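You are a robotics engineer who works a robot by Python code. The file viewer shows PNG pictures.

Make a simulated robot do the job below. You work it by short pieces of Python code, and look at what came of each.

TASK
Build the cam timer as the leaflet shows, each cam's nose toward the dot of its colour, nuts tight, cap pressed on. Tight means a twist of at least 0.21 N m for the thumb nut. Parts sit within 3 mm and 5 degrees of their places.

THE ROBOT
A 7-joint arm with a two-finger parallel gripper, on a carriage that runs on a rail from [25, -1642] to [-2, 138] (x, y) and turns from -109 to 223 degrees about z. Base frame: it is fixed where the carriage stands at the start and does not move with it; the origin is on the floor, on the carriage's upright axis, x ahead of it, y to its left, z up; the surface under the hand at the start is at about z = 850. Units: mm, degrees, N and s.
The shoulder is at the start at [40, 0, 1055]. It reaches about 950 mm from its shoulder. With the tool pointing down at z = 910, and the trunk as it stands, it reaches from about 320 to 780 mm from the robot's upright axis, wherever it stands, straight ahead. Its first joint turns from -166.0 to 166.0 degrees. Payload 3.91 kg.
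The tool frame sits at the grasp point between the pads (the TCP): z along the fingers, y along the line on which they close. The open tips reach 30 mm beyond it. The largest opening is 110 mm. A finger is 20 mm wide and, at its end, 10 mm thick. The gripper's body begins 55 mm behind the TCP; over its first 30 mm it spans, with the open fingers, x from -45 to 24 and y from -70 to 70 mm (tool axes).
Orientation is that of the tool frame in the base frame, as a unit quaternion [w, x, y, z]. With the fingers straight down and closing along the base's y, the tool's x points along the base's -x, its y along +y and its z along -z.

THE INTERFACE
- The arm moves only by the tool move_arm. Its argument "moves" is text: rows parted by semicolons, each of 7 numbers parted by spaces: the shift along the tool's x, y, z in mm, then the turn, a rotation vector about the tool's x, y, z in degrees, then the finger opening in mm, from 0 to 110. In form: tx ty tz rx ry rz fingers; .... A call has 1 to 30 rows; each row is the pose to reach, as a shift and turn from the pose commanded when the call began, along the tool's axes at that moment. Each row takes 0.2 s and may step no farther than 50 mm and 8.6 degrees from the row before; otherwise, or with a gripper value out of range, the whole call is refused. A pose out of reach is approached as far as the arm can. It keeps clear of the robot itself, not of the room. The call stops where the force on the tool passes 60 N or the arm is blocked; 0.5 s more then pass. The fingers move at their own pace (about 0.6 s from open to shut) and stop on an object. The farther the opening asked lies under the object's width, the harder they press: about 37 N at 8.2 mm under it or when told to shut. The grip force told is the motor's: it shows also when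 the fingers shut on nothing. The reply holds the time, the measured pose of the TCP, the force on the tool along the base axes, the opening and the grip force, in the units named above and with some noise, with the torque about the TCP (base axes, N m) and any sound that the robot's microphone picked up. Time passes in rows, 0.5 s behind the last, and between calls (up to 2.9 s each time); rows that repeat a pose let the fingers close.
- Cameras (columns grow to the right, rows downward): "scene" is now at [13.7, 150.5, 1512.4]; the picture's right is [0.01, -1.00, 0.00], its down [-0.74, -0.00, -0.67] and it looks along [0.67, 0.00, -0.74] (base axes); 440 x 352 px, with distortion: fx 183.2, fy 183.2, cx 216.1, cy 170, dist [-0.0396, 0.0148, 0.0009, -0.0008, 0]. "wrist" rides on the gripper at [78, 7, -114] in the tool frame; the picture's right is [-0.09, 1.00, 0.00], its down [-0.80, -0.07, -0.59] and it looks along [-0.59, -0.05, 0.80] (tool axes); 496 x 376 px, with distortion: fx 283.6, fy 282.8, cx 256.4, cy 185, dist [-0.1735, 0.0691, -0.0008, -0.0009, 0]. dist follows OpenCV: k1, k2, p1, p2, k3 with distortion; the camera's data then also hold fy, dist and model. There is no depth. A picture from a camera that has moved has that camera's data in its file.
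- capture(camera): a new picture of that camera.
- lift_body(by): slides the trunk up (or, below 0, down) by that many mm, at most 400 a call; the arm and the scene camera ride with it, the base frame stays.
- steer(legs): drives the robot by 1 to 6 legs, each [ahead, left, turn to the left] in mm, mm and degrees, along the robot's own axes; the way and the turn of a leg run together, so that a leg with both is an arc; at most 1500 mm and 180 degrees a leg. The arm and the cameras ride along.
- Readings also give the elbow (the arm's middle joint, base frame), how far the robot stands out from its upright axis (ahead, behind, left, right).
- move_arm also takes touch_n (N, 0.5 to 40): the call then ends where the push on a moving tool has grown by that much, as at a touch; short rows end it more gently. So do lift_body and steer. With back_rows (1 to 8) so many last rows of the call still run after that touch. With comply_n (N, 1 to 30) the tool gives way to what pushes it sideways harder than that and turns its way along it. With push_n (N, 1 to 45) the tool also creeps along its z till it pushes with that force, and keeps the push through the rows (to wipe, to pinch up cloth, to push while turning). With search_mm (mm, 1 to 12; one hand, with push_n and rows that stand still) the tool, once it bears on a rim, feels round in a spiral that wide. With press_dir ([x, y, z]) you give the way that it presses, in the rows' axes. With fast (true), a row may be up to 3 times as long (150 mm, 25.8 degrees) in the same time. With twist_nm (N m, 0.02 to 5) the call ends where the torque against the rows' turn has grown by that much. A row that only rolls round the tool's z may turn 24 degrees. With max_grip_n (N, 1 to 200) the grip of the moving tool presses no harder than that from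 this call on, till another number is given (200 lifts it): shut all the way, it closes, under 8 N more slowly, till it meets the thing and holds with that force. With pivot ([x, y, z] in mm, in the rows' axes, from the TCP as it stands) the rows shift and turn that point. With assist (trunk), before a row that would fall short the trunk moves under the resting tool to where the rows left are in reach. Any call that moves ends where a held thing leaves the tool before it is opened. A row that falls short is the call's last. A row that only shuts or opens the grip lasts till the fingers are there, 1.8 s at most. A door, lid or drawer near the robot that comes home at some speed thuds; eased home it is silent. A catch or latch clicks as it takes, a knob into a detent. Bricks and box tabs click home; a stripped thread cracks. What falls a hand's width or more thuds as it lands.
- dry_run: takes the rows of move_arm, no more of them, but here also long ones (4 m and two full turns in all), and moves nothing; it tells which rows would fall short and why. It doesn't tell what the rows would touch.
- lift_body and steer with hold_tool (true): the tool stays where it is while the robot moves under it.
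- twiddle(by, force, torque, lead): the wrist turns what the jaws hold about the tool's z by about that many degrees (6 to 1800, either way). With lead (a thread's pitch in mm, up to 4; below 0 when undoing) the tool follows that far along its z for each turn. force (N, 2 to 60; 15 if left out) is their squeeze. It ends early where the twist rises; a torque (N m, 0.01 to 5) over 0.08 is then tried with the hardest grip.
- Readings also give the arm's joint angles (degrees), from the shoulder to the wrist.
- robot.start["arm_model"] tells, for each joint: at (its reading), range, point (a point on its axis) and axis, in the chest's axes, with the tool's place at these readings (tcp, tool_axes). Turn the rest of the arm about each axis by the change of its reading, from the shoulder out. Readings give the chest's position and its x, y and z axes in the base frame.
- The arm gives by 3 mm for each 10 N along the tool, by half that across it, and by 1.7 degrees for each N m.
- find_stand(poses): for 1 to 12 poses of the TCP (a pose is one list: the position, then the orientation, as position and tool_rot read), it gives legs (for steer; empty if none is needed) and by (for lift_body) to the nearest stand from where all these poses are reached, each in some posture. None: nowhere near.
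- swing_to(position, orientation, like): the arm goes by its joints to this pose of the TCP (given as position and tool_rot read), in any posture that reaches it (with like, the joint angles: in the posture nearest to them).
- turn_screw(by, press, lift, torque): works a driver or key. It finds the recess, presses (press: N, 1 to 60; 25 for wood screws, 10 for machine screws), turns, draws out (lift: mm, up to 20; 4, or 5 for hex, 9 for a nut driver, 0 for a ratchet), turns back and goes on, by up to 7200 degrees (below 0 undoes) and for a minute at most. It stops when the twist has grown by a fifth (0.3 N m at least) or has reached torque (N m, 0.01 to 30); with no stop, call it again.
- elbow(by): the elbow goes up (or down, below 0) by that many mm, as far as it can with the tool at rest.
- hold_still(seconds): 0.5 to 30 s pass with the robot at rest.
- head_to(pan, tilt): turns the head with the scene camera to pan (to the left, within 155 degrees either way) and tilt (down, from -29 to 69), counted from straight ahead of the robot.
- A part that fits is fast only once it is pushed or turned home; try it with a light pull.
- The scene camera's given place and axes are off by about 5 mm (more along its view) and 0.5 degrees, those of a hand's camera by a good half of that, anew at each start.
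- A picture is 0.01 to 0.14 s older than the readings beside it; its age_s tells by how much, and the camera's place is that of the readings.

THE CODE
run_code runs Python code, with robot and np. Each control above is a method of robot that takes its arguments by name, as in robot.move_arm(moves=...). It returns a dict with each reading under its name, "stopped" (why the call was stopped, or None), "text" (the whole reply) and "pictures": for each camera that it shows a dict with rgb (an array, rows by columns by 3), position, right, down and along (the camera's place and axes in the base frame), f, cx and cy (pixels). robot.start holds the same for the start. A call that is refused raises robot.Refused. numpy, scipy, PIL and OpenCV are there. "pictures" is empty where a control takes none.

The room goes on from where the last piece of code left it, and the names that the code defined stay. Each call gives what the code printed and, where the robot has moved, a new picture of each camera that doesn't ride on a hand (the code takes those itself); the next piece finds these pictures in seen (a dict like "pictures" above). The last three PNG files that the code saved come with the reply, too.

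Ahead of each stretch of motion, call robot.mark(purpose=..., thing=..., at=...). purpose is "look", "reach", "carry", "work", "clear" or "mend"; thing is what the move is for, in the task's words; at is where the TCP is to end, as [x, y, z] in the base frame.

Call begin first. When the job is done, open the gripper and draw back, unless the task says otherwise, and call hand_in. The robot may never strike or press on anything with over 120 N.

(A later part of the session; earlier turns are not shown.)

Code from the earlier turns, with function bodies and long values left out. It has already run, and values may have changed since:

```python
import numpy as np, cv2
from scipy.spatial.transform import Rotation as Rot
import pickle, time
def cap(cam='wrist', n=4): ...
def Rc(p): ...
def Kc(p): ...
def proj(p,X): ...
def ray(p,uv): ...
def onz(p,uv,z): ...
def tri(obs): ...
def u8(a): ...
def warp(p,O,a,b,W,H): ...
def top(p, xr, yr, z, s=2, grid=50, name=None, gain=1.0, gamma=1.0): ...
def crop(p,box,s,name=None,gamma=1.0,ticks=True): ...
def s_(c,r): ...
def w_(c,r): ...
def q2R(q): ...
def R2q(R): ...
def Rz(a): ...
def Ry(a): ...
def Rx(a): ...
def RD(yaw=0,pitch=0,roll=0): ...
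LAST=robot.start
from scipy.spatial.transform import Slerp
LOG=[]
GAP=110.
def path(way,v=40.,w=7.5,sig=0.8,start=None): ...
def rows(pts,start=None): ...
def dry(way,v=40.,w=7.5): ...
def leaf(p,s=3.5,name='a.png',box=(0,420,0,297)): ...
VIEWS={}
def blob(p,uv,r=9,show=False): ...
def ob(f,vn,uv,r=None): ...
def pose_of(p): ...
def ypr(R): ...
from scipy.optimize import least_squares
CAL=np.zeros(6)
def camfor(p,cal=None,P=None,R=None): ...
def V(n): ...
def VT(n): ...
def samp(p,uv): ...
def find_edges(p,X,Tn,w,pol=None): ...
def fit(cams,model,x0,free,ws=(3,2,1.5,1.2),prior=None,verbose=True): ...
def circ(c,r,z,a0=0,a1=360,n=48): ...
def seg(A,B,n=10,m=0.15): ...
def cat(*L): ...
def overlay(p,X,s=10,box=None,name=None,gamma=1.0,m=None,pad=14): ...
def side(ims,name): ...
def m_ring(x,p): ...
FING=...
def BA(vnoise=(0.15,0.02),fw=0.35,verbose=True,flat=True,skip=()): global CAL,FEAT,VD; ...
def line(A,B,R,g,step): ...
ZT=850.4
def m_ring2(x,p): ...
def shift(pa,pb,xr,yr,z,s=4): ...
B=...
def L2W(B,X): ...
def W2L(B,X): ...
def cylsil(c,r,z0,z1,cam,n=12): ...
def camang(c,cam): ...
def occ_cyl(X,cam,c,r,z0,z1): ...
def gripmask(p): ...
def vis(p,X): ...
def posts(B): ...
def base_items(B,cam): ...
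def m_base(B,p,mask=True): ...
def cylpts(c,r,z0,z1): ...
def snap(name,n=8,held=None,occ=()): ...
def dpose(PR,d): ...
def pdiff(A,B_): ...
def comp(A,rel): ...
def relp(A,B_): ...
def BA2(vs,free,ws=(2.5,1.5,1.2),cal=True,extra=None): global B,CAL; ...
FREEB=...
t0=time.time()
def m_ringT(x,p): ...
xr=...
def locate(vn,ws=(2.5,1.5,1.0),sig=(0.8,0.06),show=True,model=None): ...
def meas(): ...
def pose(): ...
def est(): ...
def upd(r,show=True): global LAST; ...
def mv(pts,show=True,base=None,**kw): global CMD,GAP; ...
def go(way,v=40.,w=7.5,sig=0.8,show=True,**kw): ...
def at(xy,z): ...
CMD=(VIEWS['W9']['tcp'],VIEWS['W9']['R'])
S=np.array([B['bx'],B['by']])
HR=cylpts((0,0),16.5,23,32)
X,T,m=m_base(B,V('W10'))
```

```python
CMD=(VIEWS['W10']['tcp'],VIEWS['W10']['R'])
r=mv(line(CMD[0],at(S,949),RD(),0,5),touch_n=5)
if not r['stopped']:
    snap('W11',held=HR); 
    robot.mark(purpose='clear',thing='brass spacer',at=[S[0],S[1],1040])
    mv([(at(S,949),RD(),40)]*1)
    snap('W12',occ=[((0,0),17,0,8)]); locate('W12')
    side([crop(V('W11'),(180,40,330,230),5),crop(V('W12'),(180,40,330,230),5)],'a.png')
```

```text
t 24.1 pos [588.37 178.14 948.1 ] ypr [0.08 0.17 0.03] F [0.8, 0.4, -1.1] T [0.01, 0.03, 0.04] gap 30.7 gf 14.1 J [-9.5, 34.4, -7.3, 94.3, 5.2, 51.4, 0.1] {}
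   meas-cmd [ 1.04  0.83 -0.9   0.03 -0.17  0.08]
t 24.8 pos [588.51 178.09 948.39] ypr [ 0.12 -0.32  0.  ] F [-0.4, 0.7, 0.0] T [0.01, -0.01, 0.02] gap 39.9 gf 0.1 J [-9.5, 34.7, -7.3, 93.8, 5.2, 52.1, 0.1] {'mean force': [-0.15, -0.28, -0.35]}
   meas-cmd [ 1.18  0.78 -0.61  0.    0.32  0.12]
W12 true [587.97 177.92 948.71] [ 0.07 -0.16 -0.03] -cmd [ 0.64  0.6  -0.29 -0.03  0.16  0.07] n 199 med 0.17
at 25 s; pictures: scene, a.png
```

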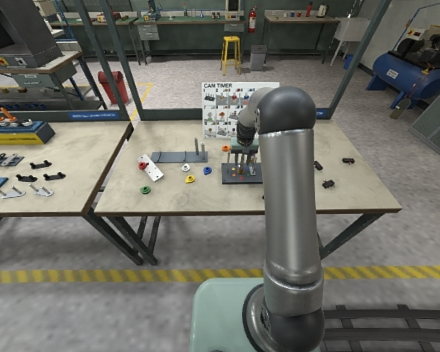

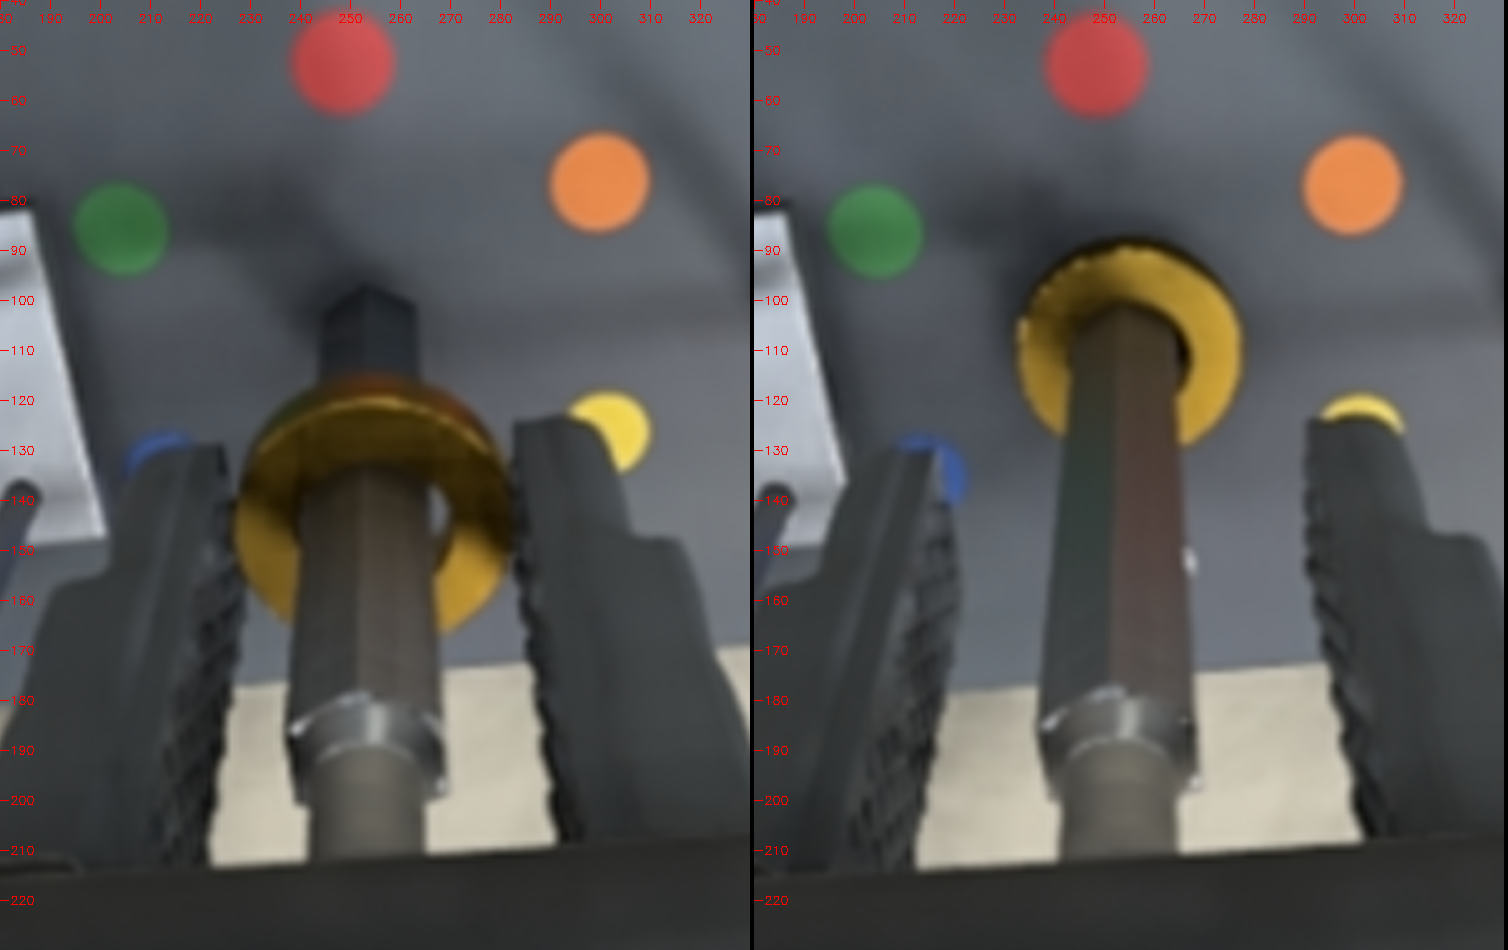

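```python
VIEWS['W12']['occ']=[((0,0),17,0,8)]
OCC=[((0,0),18,0,8)]
way=[(at(S,1045),RD(),50),([570,330,1060],RD(15,3),80),([560,500,1040],RD(33,8),90)]
dry(way+[([600,625,960],RD(41,14),60),([620,648,905],RD(41,14),60)])
robot.mark(purpose='reach',thing='red cam',at=[620,648,905])
go(way)
snap('R1'); crop(V('R1'),(0,0,496,240),3,'a.png'); top(V('R1'),(450,760),(350,750),866,s=3.5,name='b.png')
```

```text
every row is in reach
t 28.0 pos [ 560.88  500.01 1039.16] ypr [32.6   7.67  0.18] F [0.1, -0.1, -0.4] T [0.03, 0.0, 0.0] gap 90.1 gf 0.0 J [-33.4, 37.1, 2.2, 73.9, -1.7, 61.3, 3.1] {}
   meas-cmd [ 0.88  0.01 -0.84 -0.03  0.38 -0.37]
at 28 s; pictures: scene, a.png, b.png
```

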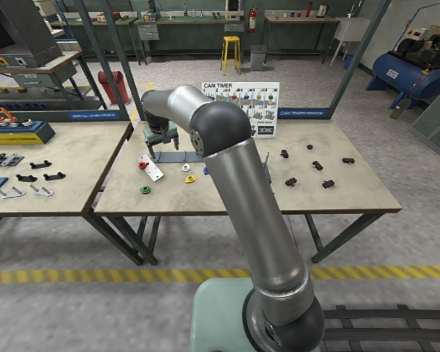

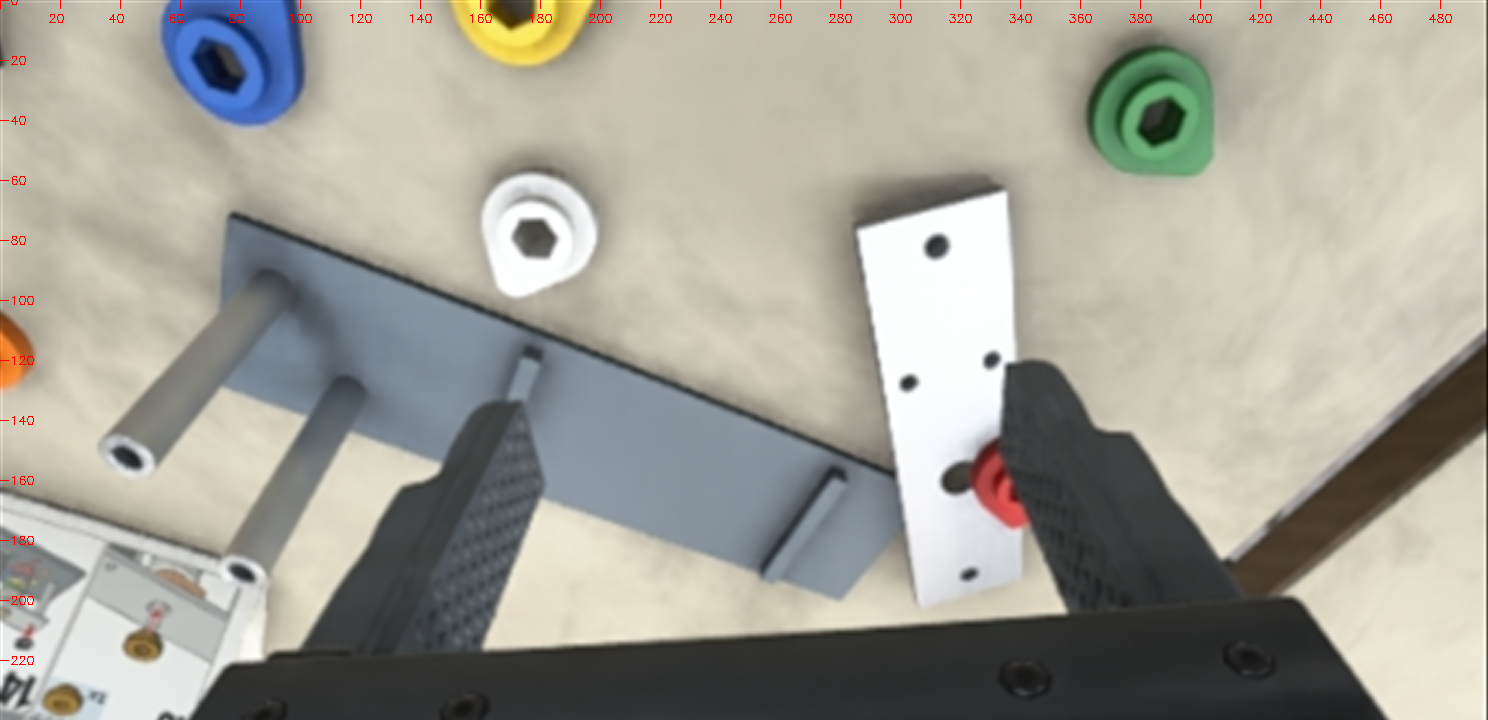

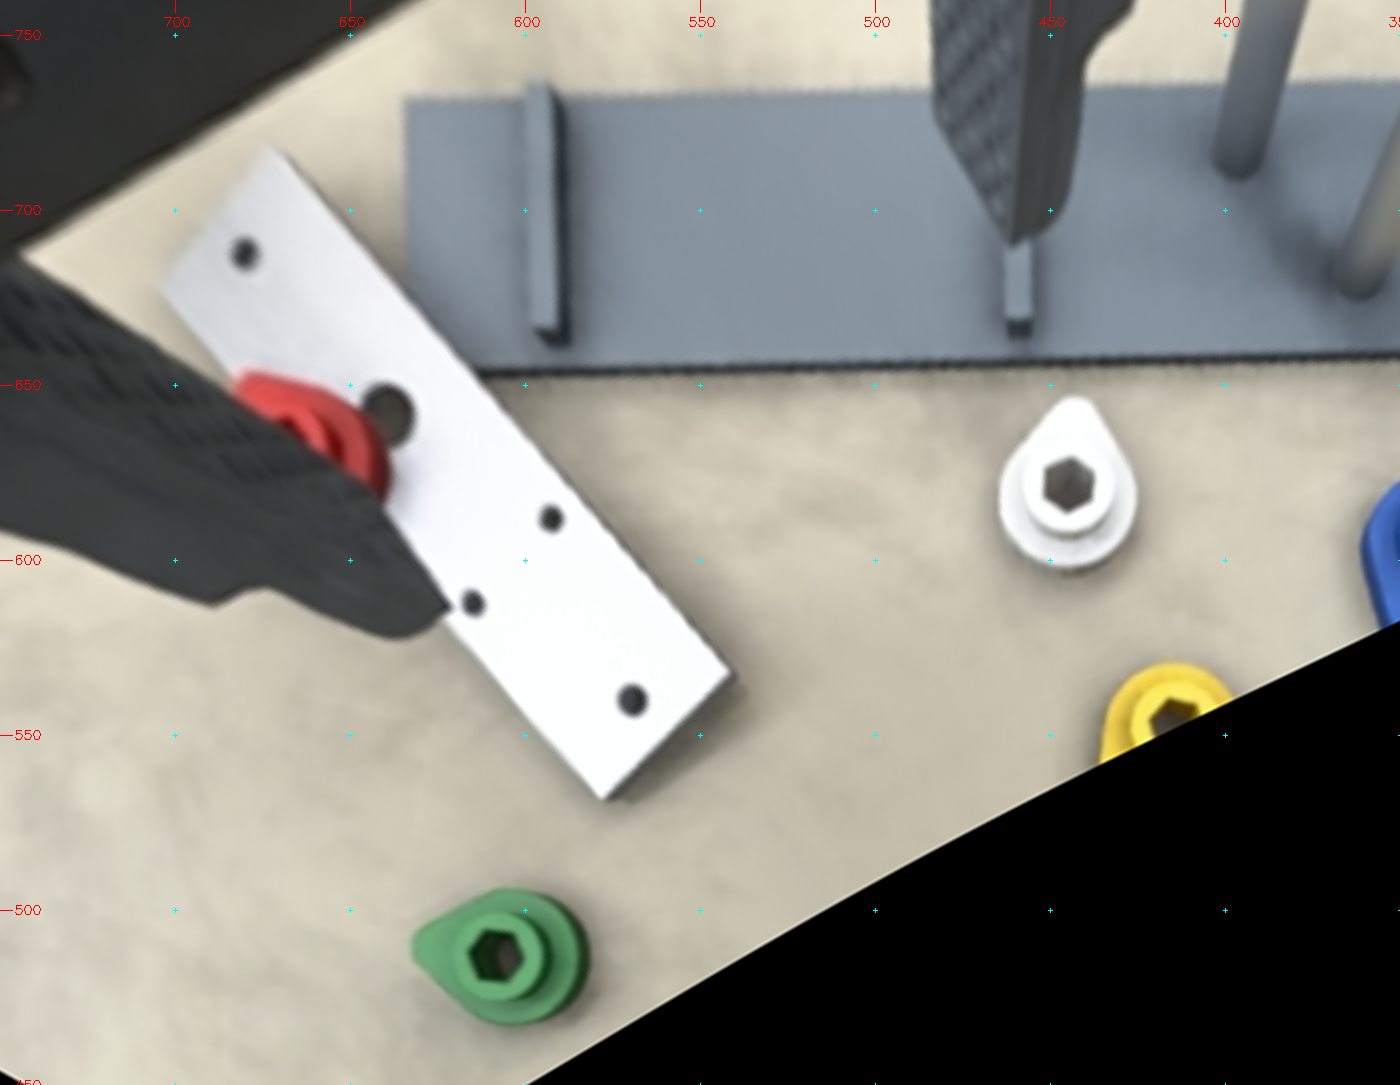

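```python
way=[([598,635,985],RD(22,14),70)]
dry(way+[([615,647,905],RD(18,16),60)])
go(way)
snap('R2'); crop(V('R2'),(100,0,400,220),5,'a.png'); top(V('R2'),(540,730),(540,730),872,s=6,grid=20,name='b.png')
```

```text
every row is in reach
t 29.8 pos [598.18 633.17 982.11] ypr [21.87 13.83 -0.1 ] F [-0.5, -0.3, -0.5] T [0.0, 0.03, 0.01] gap 70.8 gf 0.1 J [-43.6, 58.4, -2.0, 44.0, -3.7, 64.7, 22.0] {}
   meas-cmd [ 0.18 -1.83 -2.89 -0.15  0.12 -0.15]
at 30 s; pictures: scene, a.png, b.png
```

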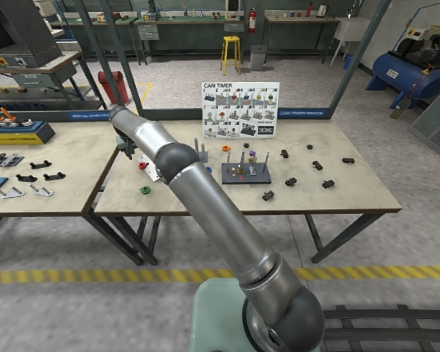

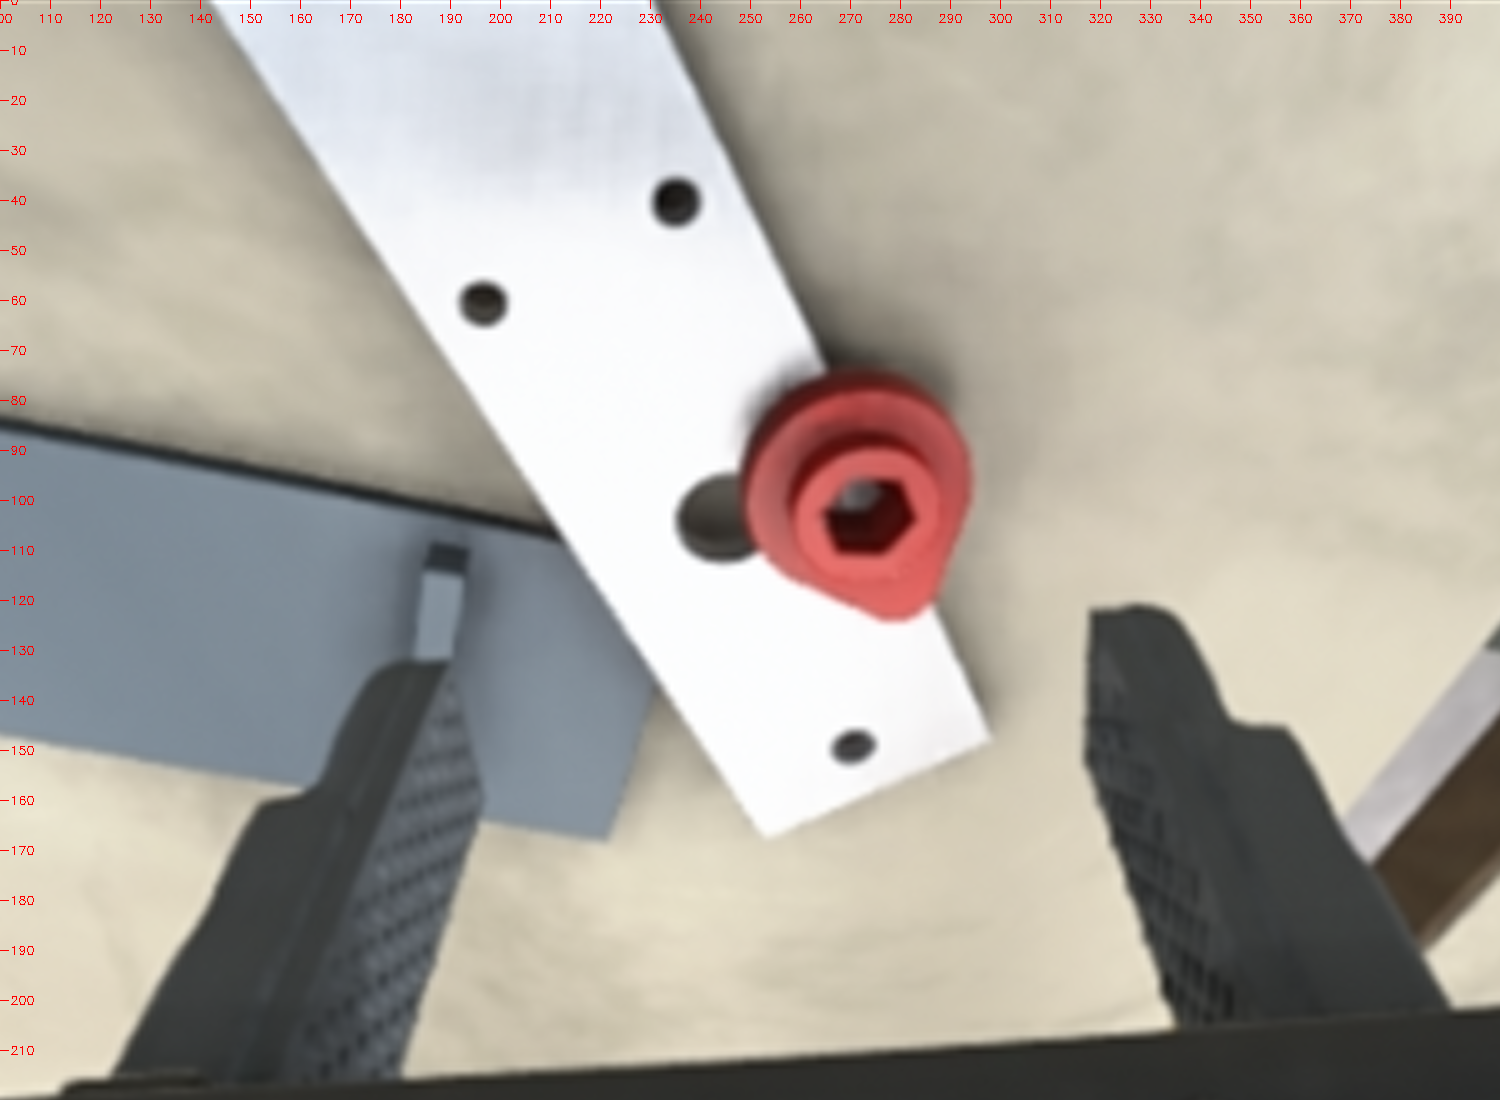

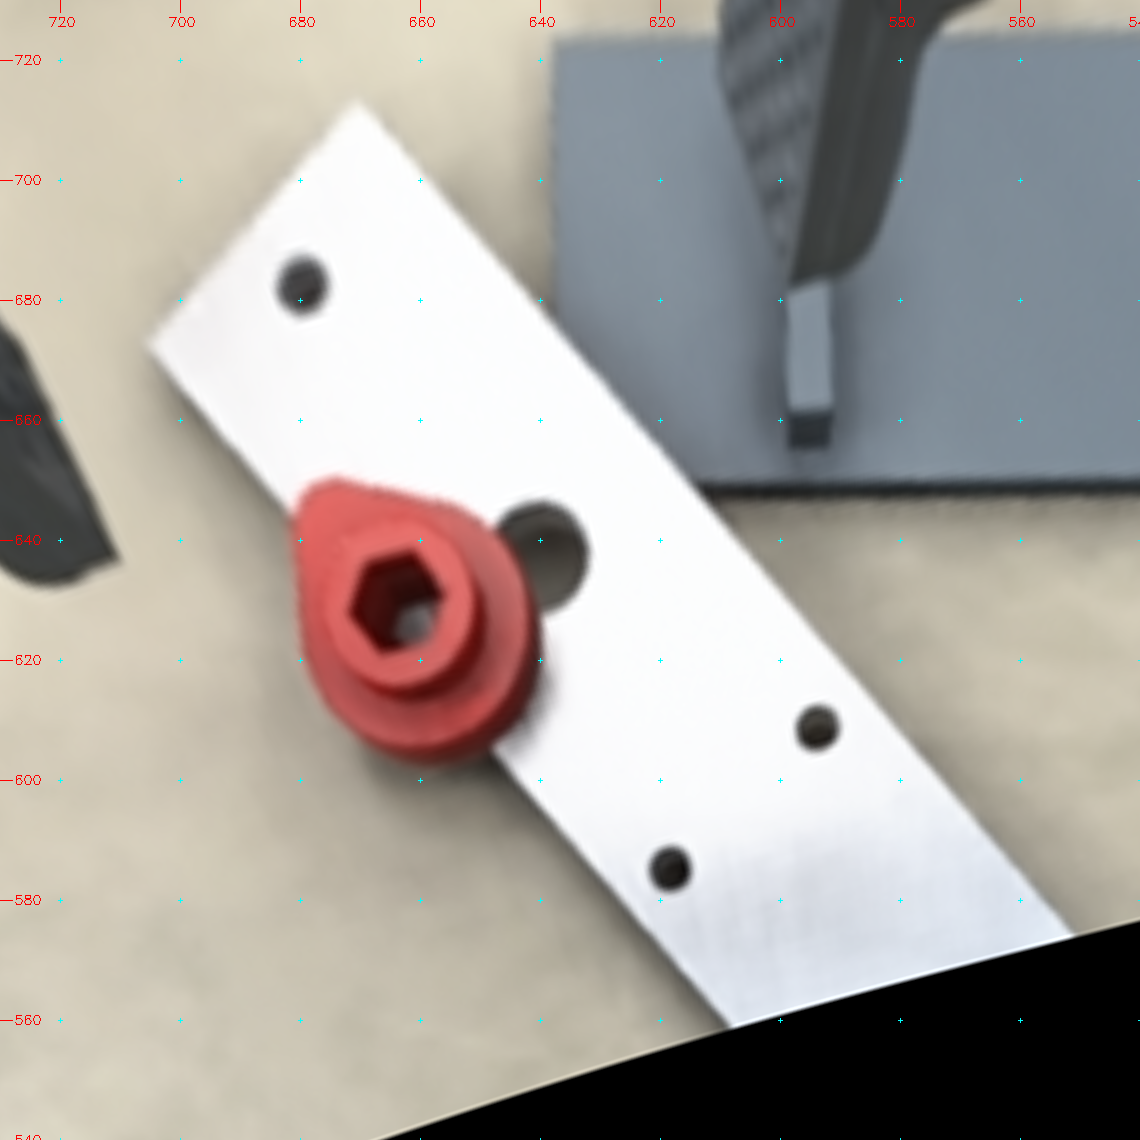

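```python
def blend(vn,k=0.3):
    p=VIEWS[vn]; a=dpose(p['meas'],pdiff(p['rd'],p['meas'])/2); p['tcp'],p['R']=dpose(a,k*pdiff(p['cmd'],a))
blend('R1'); blend('R2',0.1)
def Rx6(x): return Rot.from_rotvec(np.radians([x.get('tx',0),x.get('ty',0),0])).as_matrix()@Rz(x['a'])
def to_w(x,X): return np.asarray(X,float)@(x.get('R0',np.eye(3))@Rx6(x)).T+np.array([x['x'],x['y'],x['z']])
def to_l(x,X): return (np.asarray(X,float)-np.array([x['x'],x['y'],x['z']]))@(x.get('R0',np.eye(3))@Rx6(x))
CAMD=dict(rb=20.,rn=6.,d=24.,h1=10.,h2=16.,rh=13.,rx=8.2)
def outline(x,z):
    al=np.degrees(np.arccos((x['rb']-x['rn'])/x['d'])); c,s=np.cos(np.radians(al)),np.sin(np.radians(al))
    return cat(circ((0,0),x['rb'],z,al,360-al,36),seg([x['rb']*c,-x['rb']*s,z],[x['d']+x['rn']*c,-x['rn']*s,z],10,0.05),circ((x['d'],0),x['rn'],z,-al,al,6),seg([x['d']+x['rn']*c,x['rn']*s,z],[x['rb']*c,x['rb']*s,z],10,0.05))[:2]
def hexa(r,z,n=5): 
    C=[[r*np.cos(np.pi/3*i),r*np.sin(np.pi/3*i),z] for i in range(7)]; return cat(*[seg(C[i],C[i+1],n,0.25) for i in range(6)])[:2]
def facing(X,T,cam):
    n=np.c_[T[:,1],-T[:,0],0*T[:,0]]; d=cam-X; return (n*d).sum(1)/np.linalg.norm(d,axis=1)
def m_cam(x,p):
    cam=to_l(x,p['position']); L=[]
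    X,T=outline(x,x['h1']); f=facing(X,T,cam); L.append((X,T,((f<-0.02)+0.5*(f>0.25))*~occ_cyl(X,cam,(0,0),x['rh']+1.5,x['h1'],x['h2'])))
    X,T=outline(x,0); f=facing(X,T,cam); L.append((X,T,0.6*(f>0.2)))
    X,T=circ((0,0),x['rh'],x['h2'],n=36); f=facing(X,T,cam); L.append((X,T,0.6*(f<-0.02)+0.7*(f>0.25)))
    X,T=circ((0,0),x['rh'],x['h1'],n=36); f=facing(X,T,cam); L.append((X,T,0.5*(f>0.3)))
    X,T=hexa(x['rx'],x['h2']); L.append((X,T,np.ones(len(X))))
    X,T,m=cat(*L); Xw=to_w(x,X); T=T@(x.get('R0',np.eye(3))@Rx6(x)).T
    m=m*vis(dict(p,held=None,cache=p['cache'].setdefault('nh',{})),Xw)
    if 'shaft' in x: m=m*~occ_cyl(X,cam,(0,0),6.5,x['h2'],x['shaft'])
    return Xw,T,m
def showfit(p,model,x,s=9,**k):
    X,T,m=model(x,p); return overlay(p,X,s=s,m=m,**k)
CP={}; ims=[]
for n,vs,x0 in [('blue',['W3'],dict(x=605,y=333,a=165)),('green',['R1'],dict(x=487,y=607,a=85)),('white',['R1'],dict(x=620,y=445,a=-3)),('orange',['W3'],dict(x=763,y=240,a=-85))]:
    x=dict(CAMD,z=ZT,**x0); x=fit([V(v) for v in vs],m_cam,x,['x','y','a'],ws=(4,3,2),verbose=False); x=fit([V(v) for v in vs],m_cam,x,['x','y','a','rb','rn','d','h1','h2','rh','rx'],ws=(2,1.5,1.2)); CP[n]=x
    ims.append(showfit(V(vs[0]),m_cam,x,s=7,pad=6))
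side(ims,'a.png')
```

```text
{'x': 608.89, 'y': 336.79, 'a': 158.62, 'rb': 20.02, 'rn': 7.42, 'd': 21.53, 'h1': 8.16, 'h2': 14.92, 'rh': 12.66, 'rx': 8.36} n 144 med 0.05
{'x': 487.2, 'y': 608.86, 'a': 82.54, 'rb': 20.24, 'rn': 7.39, 'd': 21.6, 'h1': 8.03, 'h2': 14.59, 'rh': 12.74, 'rx': 8.44} n 137 med 0.09
{'x': 620.68, 'y': 444.5, 'a': -5.08, 'rb': 20.07, 'rn': 7.33, 'd': 21.87, 'h1': 8.76, 'h2': 15.78, 'rh': 13.11, 'rx': 8.19} n 119 med 0.07
{'x': 768.84, 'y': 243.49, 'a': -71.76, 'rb': 19.98, 'rn': 7.85, 'd': 20.77, 'h1': 8.23, 'h2': 15.4, 'rh': 13.23, 'rx': 7.95} n 140 med 0.09
at 30 s; pictures: a.png
```

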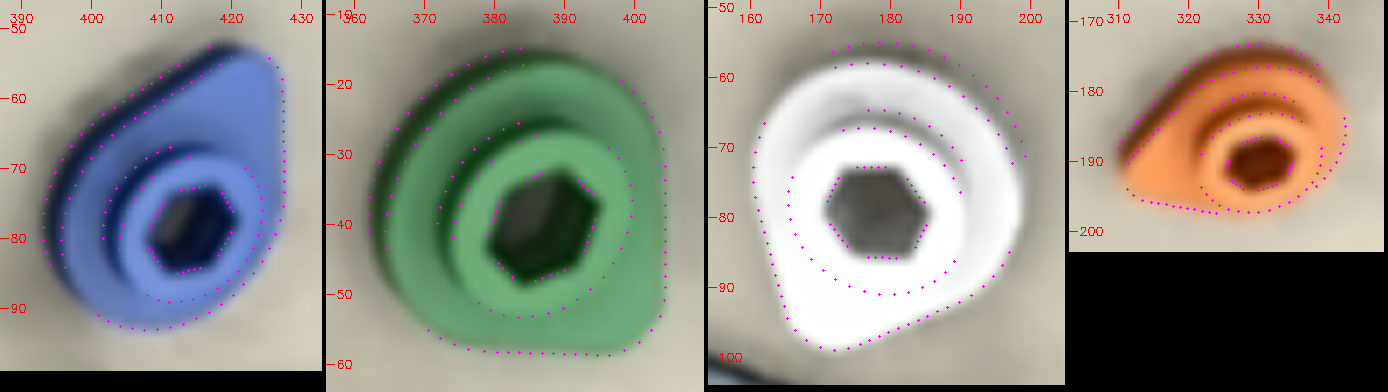

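```python
CAMD=dict(rb=20.05,rn=7.4,d=21.6,h1=8.1,h2=15.,rh=12.8,rx=8.35)
PLD=dict(w=25.,yL=76.,yR=-122.,rbig=9.5,rs=4.7,rp=3.8,th=6.)
def m_plate(x,p):
    cam=to_l(x,p['position']); L=[]
    for c,r in (((0,0),x['rbig']),((0,62),x['rs']),((0,-108),x['rs']),((17,-55),x['rp']),((-17,-55),x['rp'])): X,T=circ(c,r,0,n=20); L.append((X,T,np.ones(20)))
    C=[(x['w'],x['yR'],0),(x['w'],x['yL'],0),(-x['w'],x['yL'],0),(-x['w'],x['yR'],0)]
    for i in range(4): X,T=seg(C[i],C[(i+1)%4],30 if i%2==0 else 10,0.05); L.append((X,T,0.7*np.ones(len(X))))
    X,T,m=cat(*L); Xw=to_w(x,X); T=T@(x.get('R0',np.eye(3))@Rx6(x)).T
    m=m*vis(dict(p,held=None,cache=p['cache'].setdefault('nh',{})),Xw)
    for c,r,z0,z1 in x.get('occ',[]): m=m*~occ_cyl(Xw,p['position'],c,r,z0,z1)
    return Xw,T,m
pts={'R1':[((0,-108),(312,82)),((17,-55),(302.7,127.3)),((-17,-55),(330.5,119.8)),((0,62),(323,191.3)),((0,0),(319.3,159))],'R2':[((17,-55),(196.6,60.6)),((-17,-55),(235.2,40.2)),((0,62),(270.6,149.2)),((0,0),(245,103.4))]}
def f(v):
    x=dict(zip(['x','y','z','a','tx','ty'],v)); return np.concatenate([proj(V(n),to_w(x,[c[0],c[1],0]))-np.array(uv) for n in pts for c,uv in pts[n]])
s=least_squares(f,[640,642,862,-48,0,0]); print(s.x,s.fun)
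PL=dict(PLD,**dict(zip(['x','y','z','a','tx','ty'],s.x)),occ=[((625,660),24,860,875),((640,673),12,860,875)])
PL=fit([V('R1'),V('R2')],m_plate,PL,['x','y','z','a','tx','ty','w','yL','yR','rbig','rs','rp'],ws=(4,2,1.5))
n=Rx6(PL)[:,2]; print('plate normal',n,np.degrees(np.arccos(n[2])))
ims=[showfit(V('R2'),m_plate,PL,s=5,box=(130,0,310,180))]
c=onz(V('R2'),(273.8,103.3),875); print(c)
x=dict(CAMD,x=c[0]-1.5*0,y=c[1],z=860,a=42,tx=0,ty=0)
x=fit([V('R2')],m_cam,x,['x','y','a'],ws=(4,3,2)); x=fit([V('R2')],m_cam,x,['x','y','z','a','tx','ty'],ws=(3,2,1.5,1.2)); CP['red']=x
n=Rx6(x)[:,2]; print('cam normal',n,np.degrees(np.arccos(n[2])),'in plate',to_l(PL,[x['x'],x['y'],x['z']]))
ims.append(showfit(V('R2'),m_cam,x,s=11,pad=6)); side(ims,'a.png')
```

```text
[641.97 640.   862.33 -49.42  -6.73  -5.15] [ 0.3  -0.68  0.02 -0.55 -0.04 -0.53 -0.33 -0.81  0.67 -0.7  -0.27  0.52 -0.22  0.65  0.1   0.32  0.44  0.77]
{'x': 641.9, 'y': 640.2, 'z': 862.46, 'a': -49.43, 'tx': -6.81, 'ty': -5.49, 'w': 26.85, 'yL': 75.43, 'yR': -121.17, 'rbig': 9.25, 'rs': 4.34, 'rp': 3.63} n 260 med 0.24
plate normal [-0.1   0.12  0.99] 8.745135981938981
[625.98 660.36 875.  ]
{'x': 626.49, 'y': 659.77, 'a': 34.39} n 139 med 0.39
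{'x': 629.26, 'y': 659.37, 'z': 857.24, 'a': 38.57, 'tx': -6.4, 'ty': -5.55} n 139 med 0.12
cam normal [-0.1   0.11  0.99] 8.47133885116186 in plate [-23.31   2.88  -1.68]
at 30 s; pictures: a.png
```

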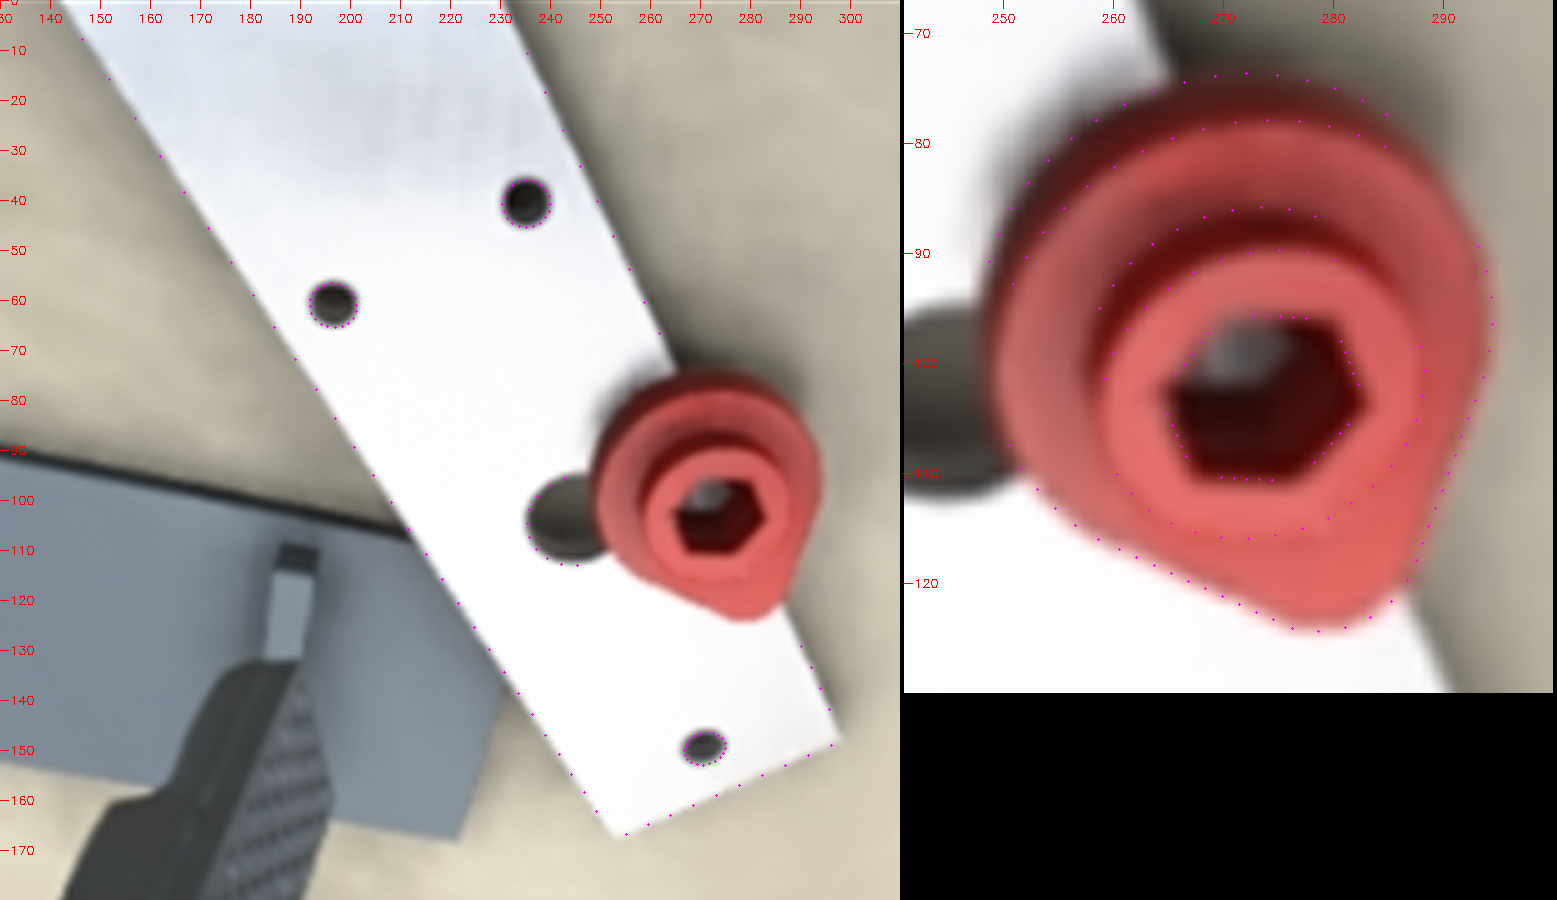

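```python
def tiltR(x): return Rot.from_rotvec(np.radians([x.get('tx',0),x.get('ty',0),0])).as_matrix()
def cam_grasp(x,delta,pitch,c=1.0,xo=0.):
    Tm=tiltR(x); R=Tm@RD(x['a']+delta,pitch); n=Tm[:,2]; sg=1 if pitch>=0 else -1
    return np.array([x['x'],x['y'],x['z']])+n*(c+(10-sg*xo)*abs(np.sin(np.radians(pitch))))-R@np.array([xo,0,30.]),R,n
x=dict(CP['red'],z=858.7,tx=-6.7,ty=-5.5); x=fit([V('R2')],m_cam,x,['x','y','a'],ws=(2,1.2)); CP['red']=x
G,RG,n=cam_grasp(x,-20,16,0.8,4); print(G,ypr(RG))
dry([(G+22*n,RG,54),(G-2*n,RG,54)],v=15)
robot.mark(purpose='reach',thing='red cam',at=G.tolist())
go([(G+45*n,RG,58),(G+22*n,RG,54)],v=22,w=4)
snap('R3'); blend('R3',0.1)
x=fit([V('R3')],m_cam,x,['x','y','a'],ws=(5,3,2,1.2)); 
PL3=fit([V('R3')],m_plate,PL,['x','y','z','a','tx','ty'],ws=(5,3,2,1.2))
x2=fit([V('R3')],m_cam,x,['x','y','z','a','tx','ty'],ws=(2,1.2)); print(to_l(PL3,[x2['x'],x2['y'],x2['z']]))
showfit(V('R3'),m_cam,x2,s=6,box=(140,40,380,220),name='a.png')
```

```text
{'x': 628.35, 'y': 658.89, 'a': 38.68} n 139 med 0.13
[621.07 661.24 890.49] [21.26 18.89 -8.57]
every row is in reach
t 31.5 pos [619.64 662.34 910.04] ypr [21.38 18.8  -8.51] F [-0.1, 0.6, 0.2] T [0.05, 0.01, 0.01] gap 54.7 gf 0.0 J [-48.0, 72.6, -7.8, 28.6, -9.0, 65.9, 29.3] {}
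   meas-cmd [ 0.67 -1.46 -2.19  0.02  0.1   0.14]
{'x': 630.25, 'y': 660.05, 'a': 38.49} n 130 med 0.20
{'x': 643.4, 'y': 641.22, 'z': 862.04, 'a': -49.48, 'tx': -6.6, 'ty': -5.55} n 110 med 0.16
{'x': 630.13, 'y': 660.03, 'z': 858.79, 'a': 38.2, 'tx': -6.49, 'ty': -5.27} n 133 med 0.21
[-23.16   2.13   0.22]
at 32 s; pictures: scene, a.png
```

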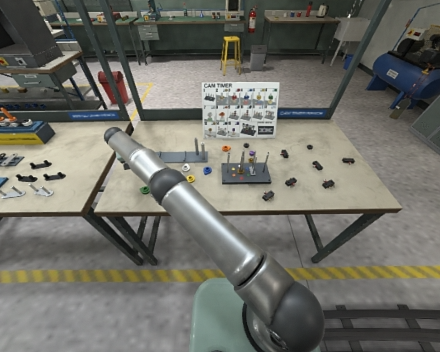

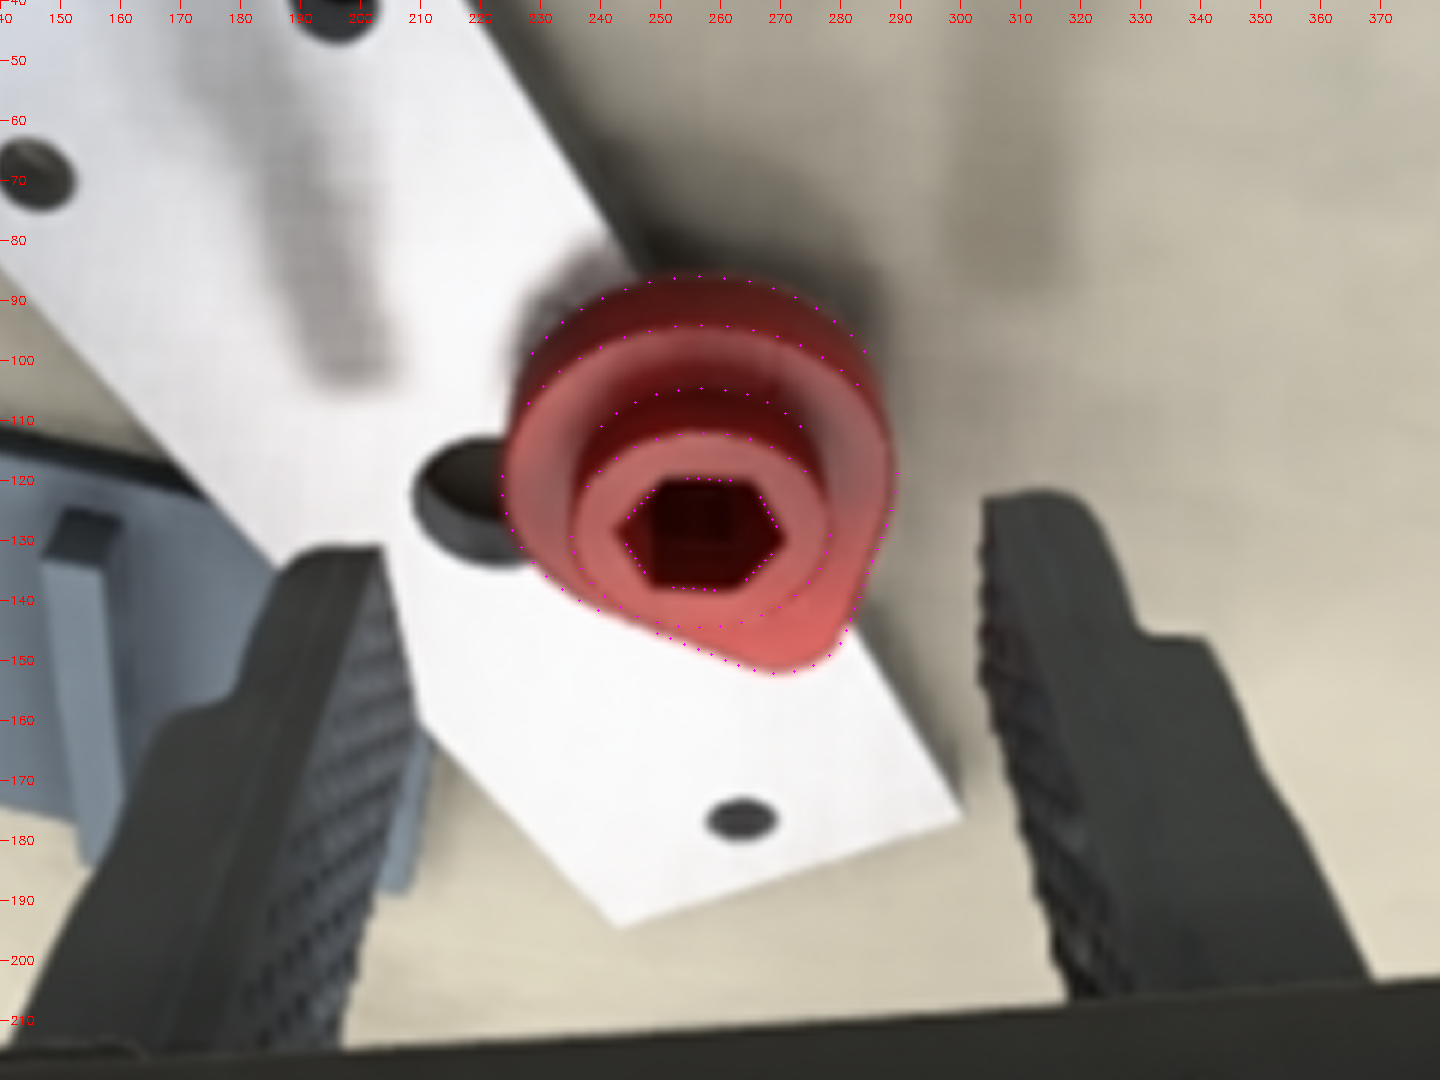

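```python
def off(vn): p=VIEWS[vn]; return p['cmd'][0]-p['tcp']
x=dict(x2,z=858.6,a=38.4); CP['red']=x
G,_,n=cam_grasp(x,-19.8,16,0.9,4); G=G+off('R3'); print(G,off('R3'))
r=mv(line(CMD[0],G+5*n,RG,52,5)+line(G+5*n,G,RG,50,1.7),touch_n=3)
snap('R4'); blend('R4',0.1)
x4=fit([V('R4')],m_cam,x,['x','y','z','a','tx','ty'],ws=(3,2,1.2))
p=VIEWS['R4']; print('low corner above cam bottom',to_l(x4,p['tcp']+p['R']@np.array([[10,-25,30],[10,25,30],[4,0,30]]).T.T[0]),to_l(x4,p['tcp']+p['R']@np.array([4,0,30.])))
showfit(V('R4'),m_cam,x4,s=6,box=(140,40,380,220),name='a.png')
```

```text
[622.36 663.59 892.5 ] [-0.6   1.31  1.97]
t 33.3 pos [623.2  662.43 890.08] ypr [21.34 18.75 -8.59] F [-0.3, 0.0, 0.4] T [0.01, 0.0, -0.02] gap 50.7 gf 0.0 J [-47.6, 75.4, -7.7, 25.9, -9.0, 65.8, 29.4] {}
   meas-cmd [ 0.84 -1.16 -2.42 -0.07  0.12  0.07]
{'x': 629.02, 'y': 659.06, 'z': 859.16, 'a': 37.54, 'tx': -6.8, 'ty': -4.64} n 127 med 0.23
low corner above cam bottom [-11.8  -21.62   0.21] [1.71 0.19 1.85]
at 33 s; pictures: scene, a.png
```

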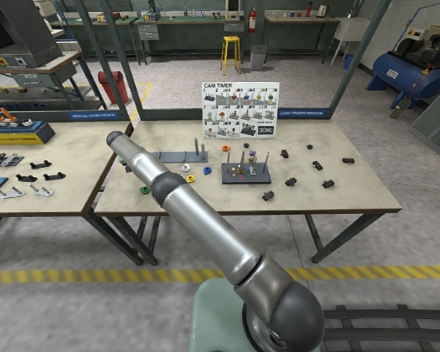

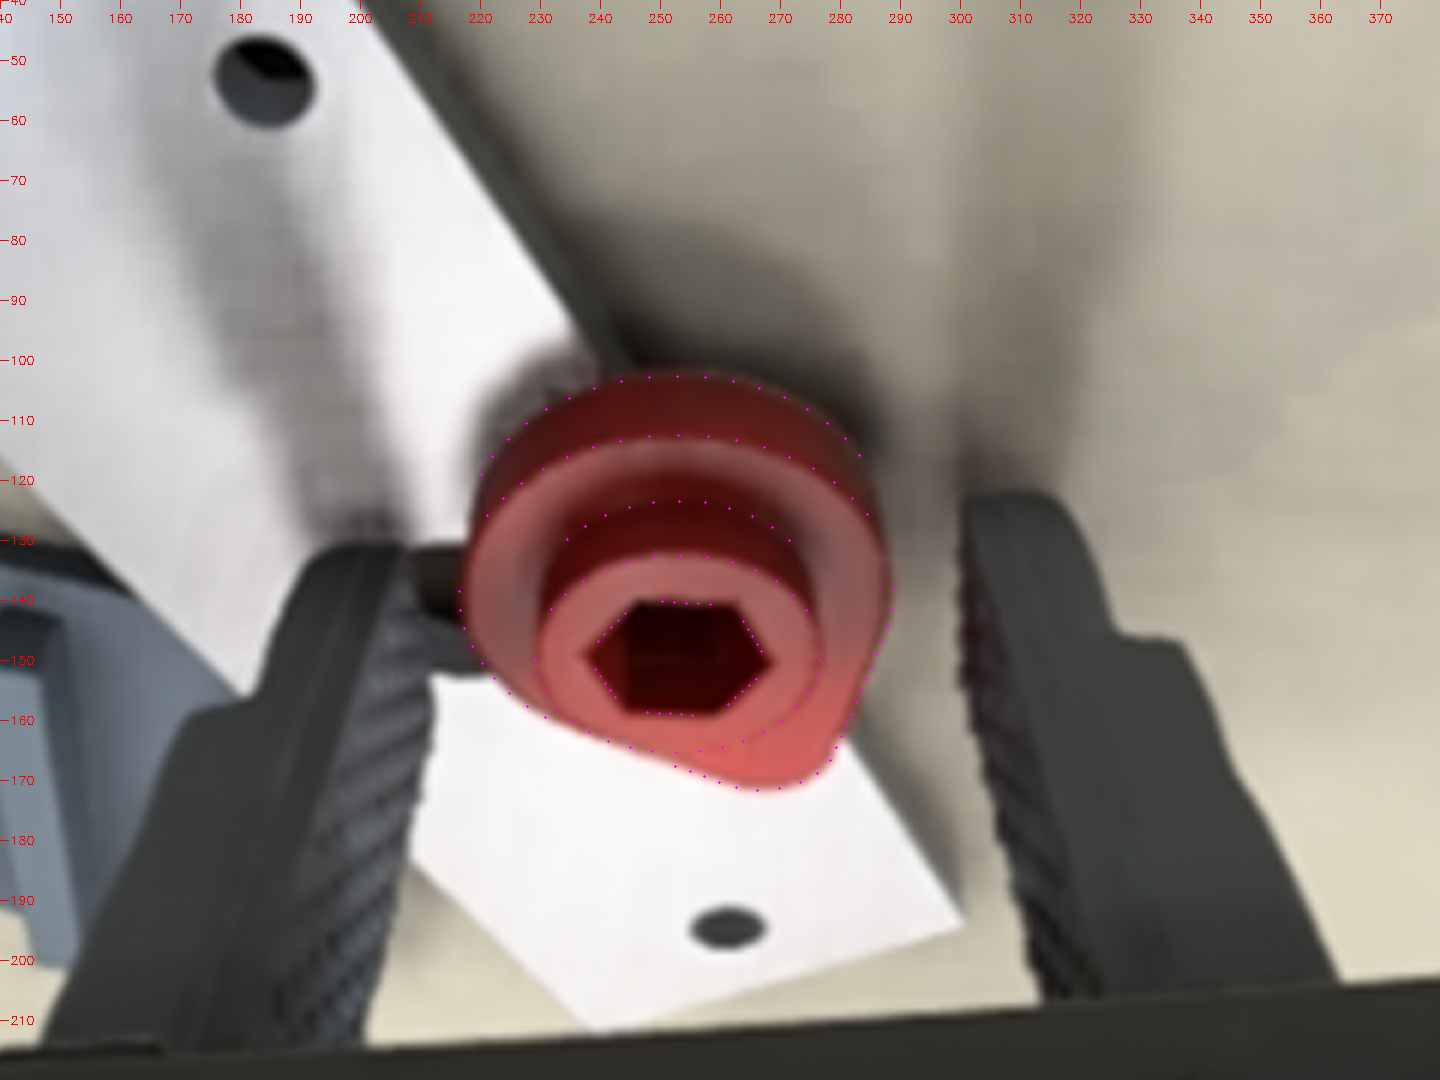

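```python
def part_pose(x): return np.array([x['x'],x['y'],x['z']]),x.get('R0',np.eye(3))@Rx6(x)
def set_pose(x,PR):
    n=PR[1][:,2]; ax=np.cross([0,0,1.],n); s=np.linalg.norm(ax); rv=ax/(s+1e-12)*np.degrees(np.arctan2(s,n[2]))
    Y=Rot.from_rotvec(np.radians(rv)).as_matrix().T@PR[1]
    return dict(x,x=PR[0][0],y=PR[0][1],z=PR[0][2],tx=rv[0],ty=rv[1],a=np.degrees(np.arctan2(Y[1,0],Y[0,0])))
def vpose(vn): return VIEWS[vn]['tcp'],VIEWS[vn]['R']
def inhand(vn,model,x,rel,free=('x','y','z','a','tx','ty'),ws=(2.5,1.5,1.2),prior=None):
    y=set_pose(x,comp(vpose(vn),rel)); pr={k:(y[k],s) for k,s in (prior or {}).items()}
    y=fit([V(vn)],model,y,list(free),ws=ws,prior=pr or None); r=relp(vpose(vn),part_pose(y))
    print('  in hand',r[0],'change',pdiff(r,rel)); return y,r
rel=relp(vpose('R4'),part_pose(dict(x4,tx=-6.6,ty=-5.4,a=38.3,z=858.7)))
mv([(CMD[0],RG,0)],max_grip_n=20)
robot.mark(purpose='carry',thing='red cam',at=[590,177,1045])
go([(CMD[0]+np.array([-6,-2,32]),RG,0)],v=18)
snap('R5'); blend('R5',0.1)
x5,rel=inhand('R5',m_cam,CAMD,rel)
showfit(V('R5'),m_cam,x5,s=6,box=(140,40,380,220),name='a.png')
```

```text
t 34.3 pos [623.1  662.43 890.08] ypr [21.34 18.75 -8.59] F [-0.5, 0.4, 0.8] T [0.02, 0.02, 0.01] gap 38.9 gf 16.8 J [-47.6, 75.4, -7.7, 25.9, -9.0, 65.8, 29.4] {'mean force': [0.17, 0.05, -0.1]}
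   meas-cmd [ 0.74 -1.16 -2.42 -0.07  0.12  0.07]
t 35.8 pos [617.08 661.53 922.29] ypr [21.38 18.78 -8.59] F [-0.2, 0.0, -0.4] T [-0.02, -0.01, -0.01] gap 38.6 gf 18.0 J [-48.1, 71.2, -7.8, 29.2, -9.0, 66.6, 29.1] {}
   meas-cmd [ 0.72 -0.06 -2.21 -0.05  0.09  0.11]
{'x': 621.54, 'y': 658.7, 'z': 892.81, 'a': 37.5, 'tx': -6.0, 'ty': -4.19} n 111 med 0.20
  in hand [ 6.55  0.11 29.46] change [ 0.37  0.77 -2.3  -0.69  0.99  1.02]
at 36 s; pictures: scene, a.png
```

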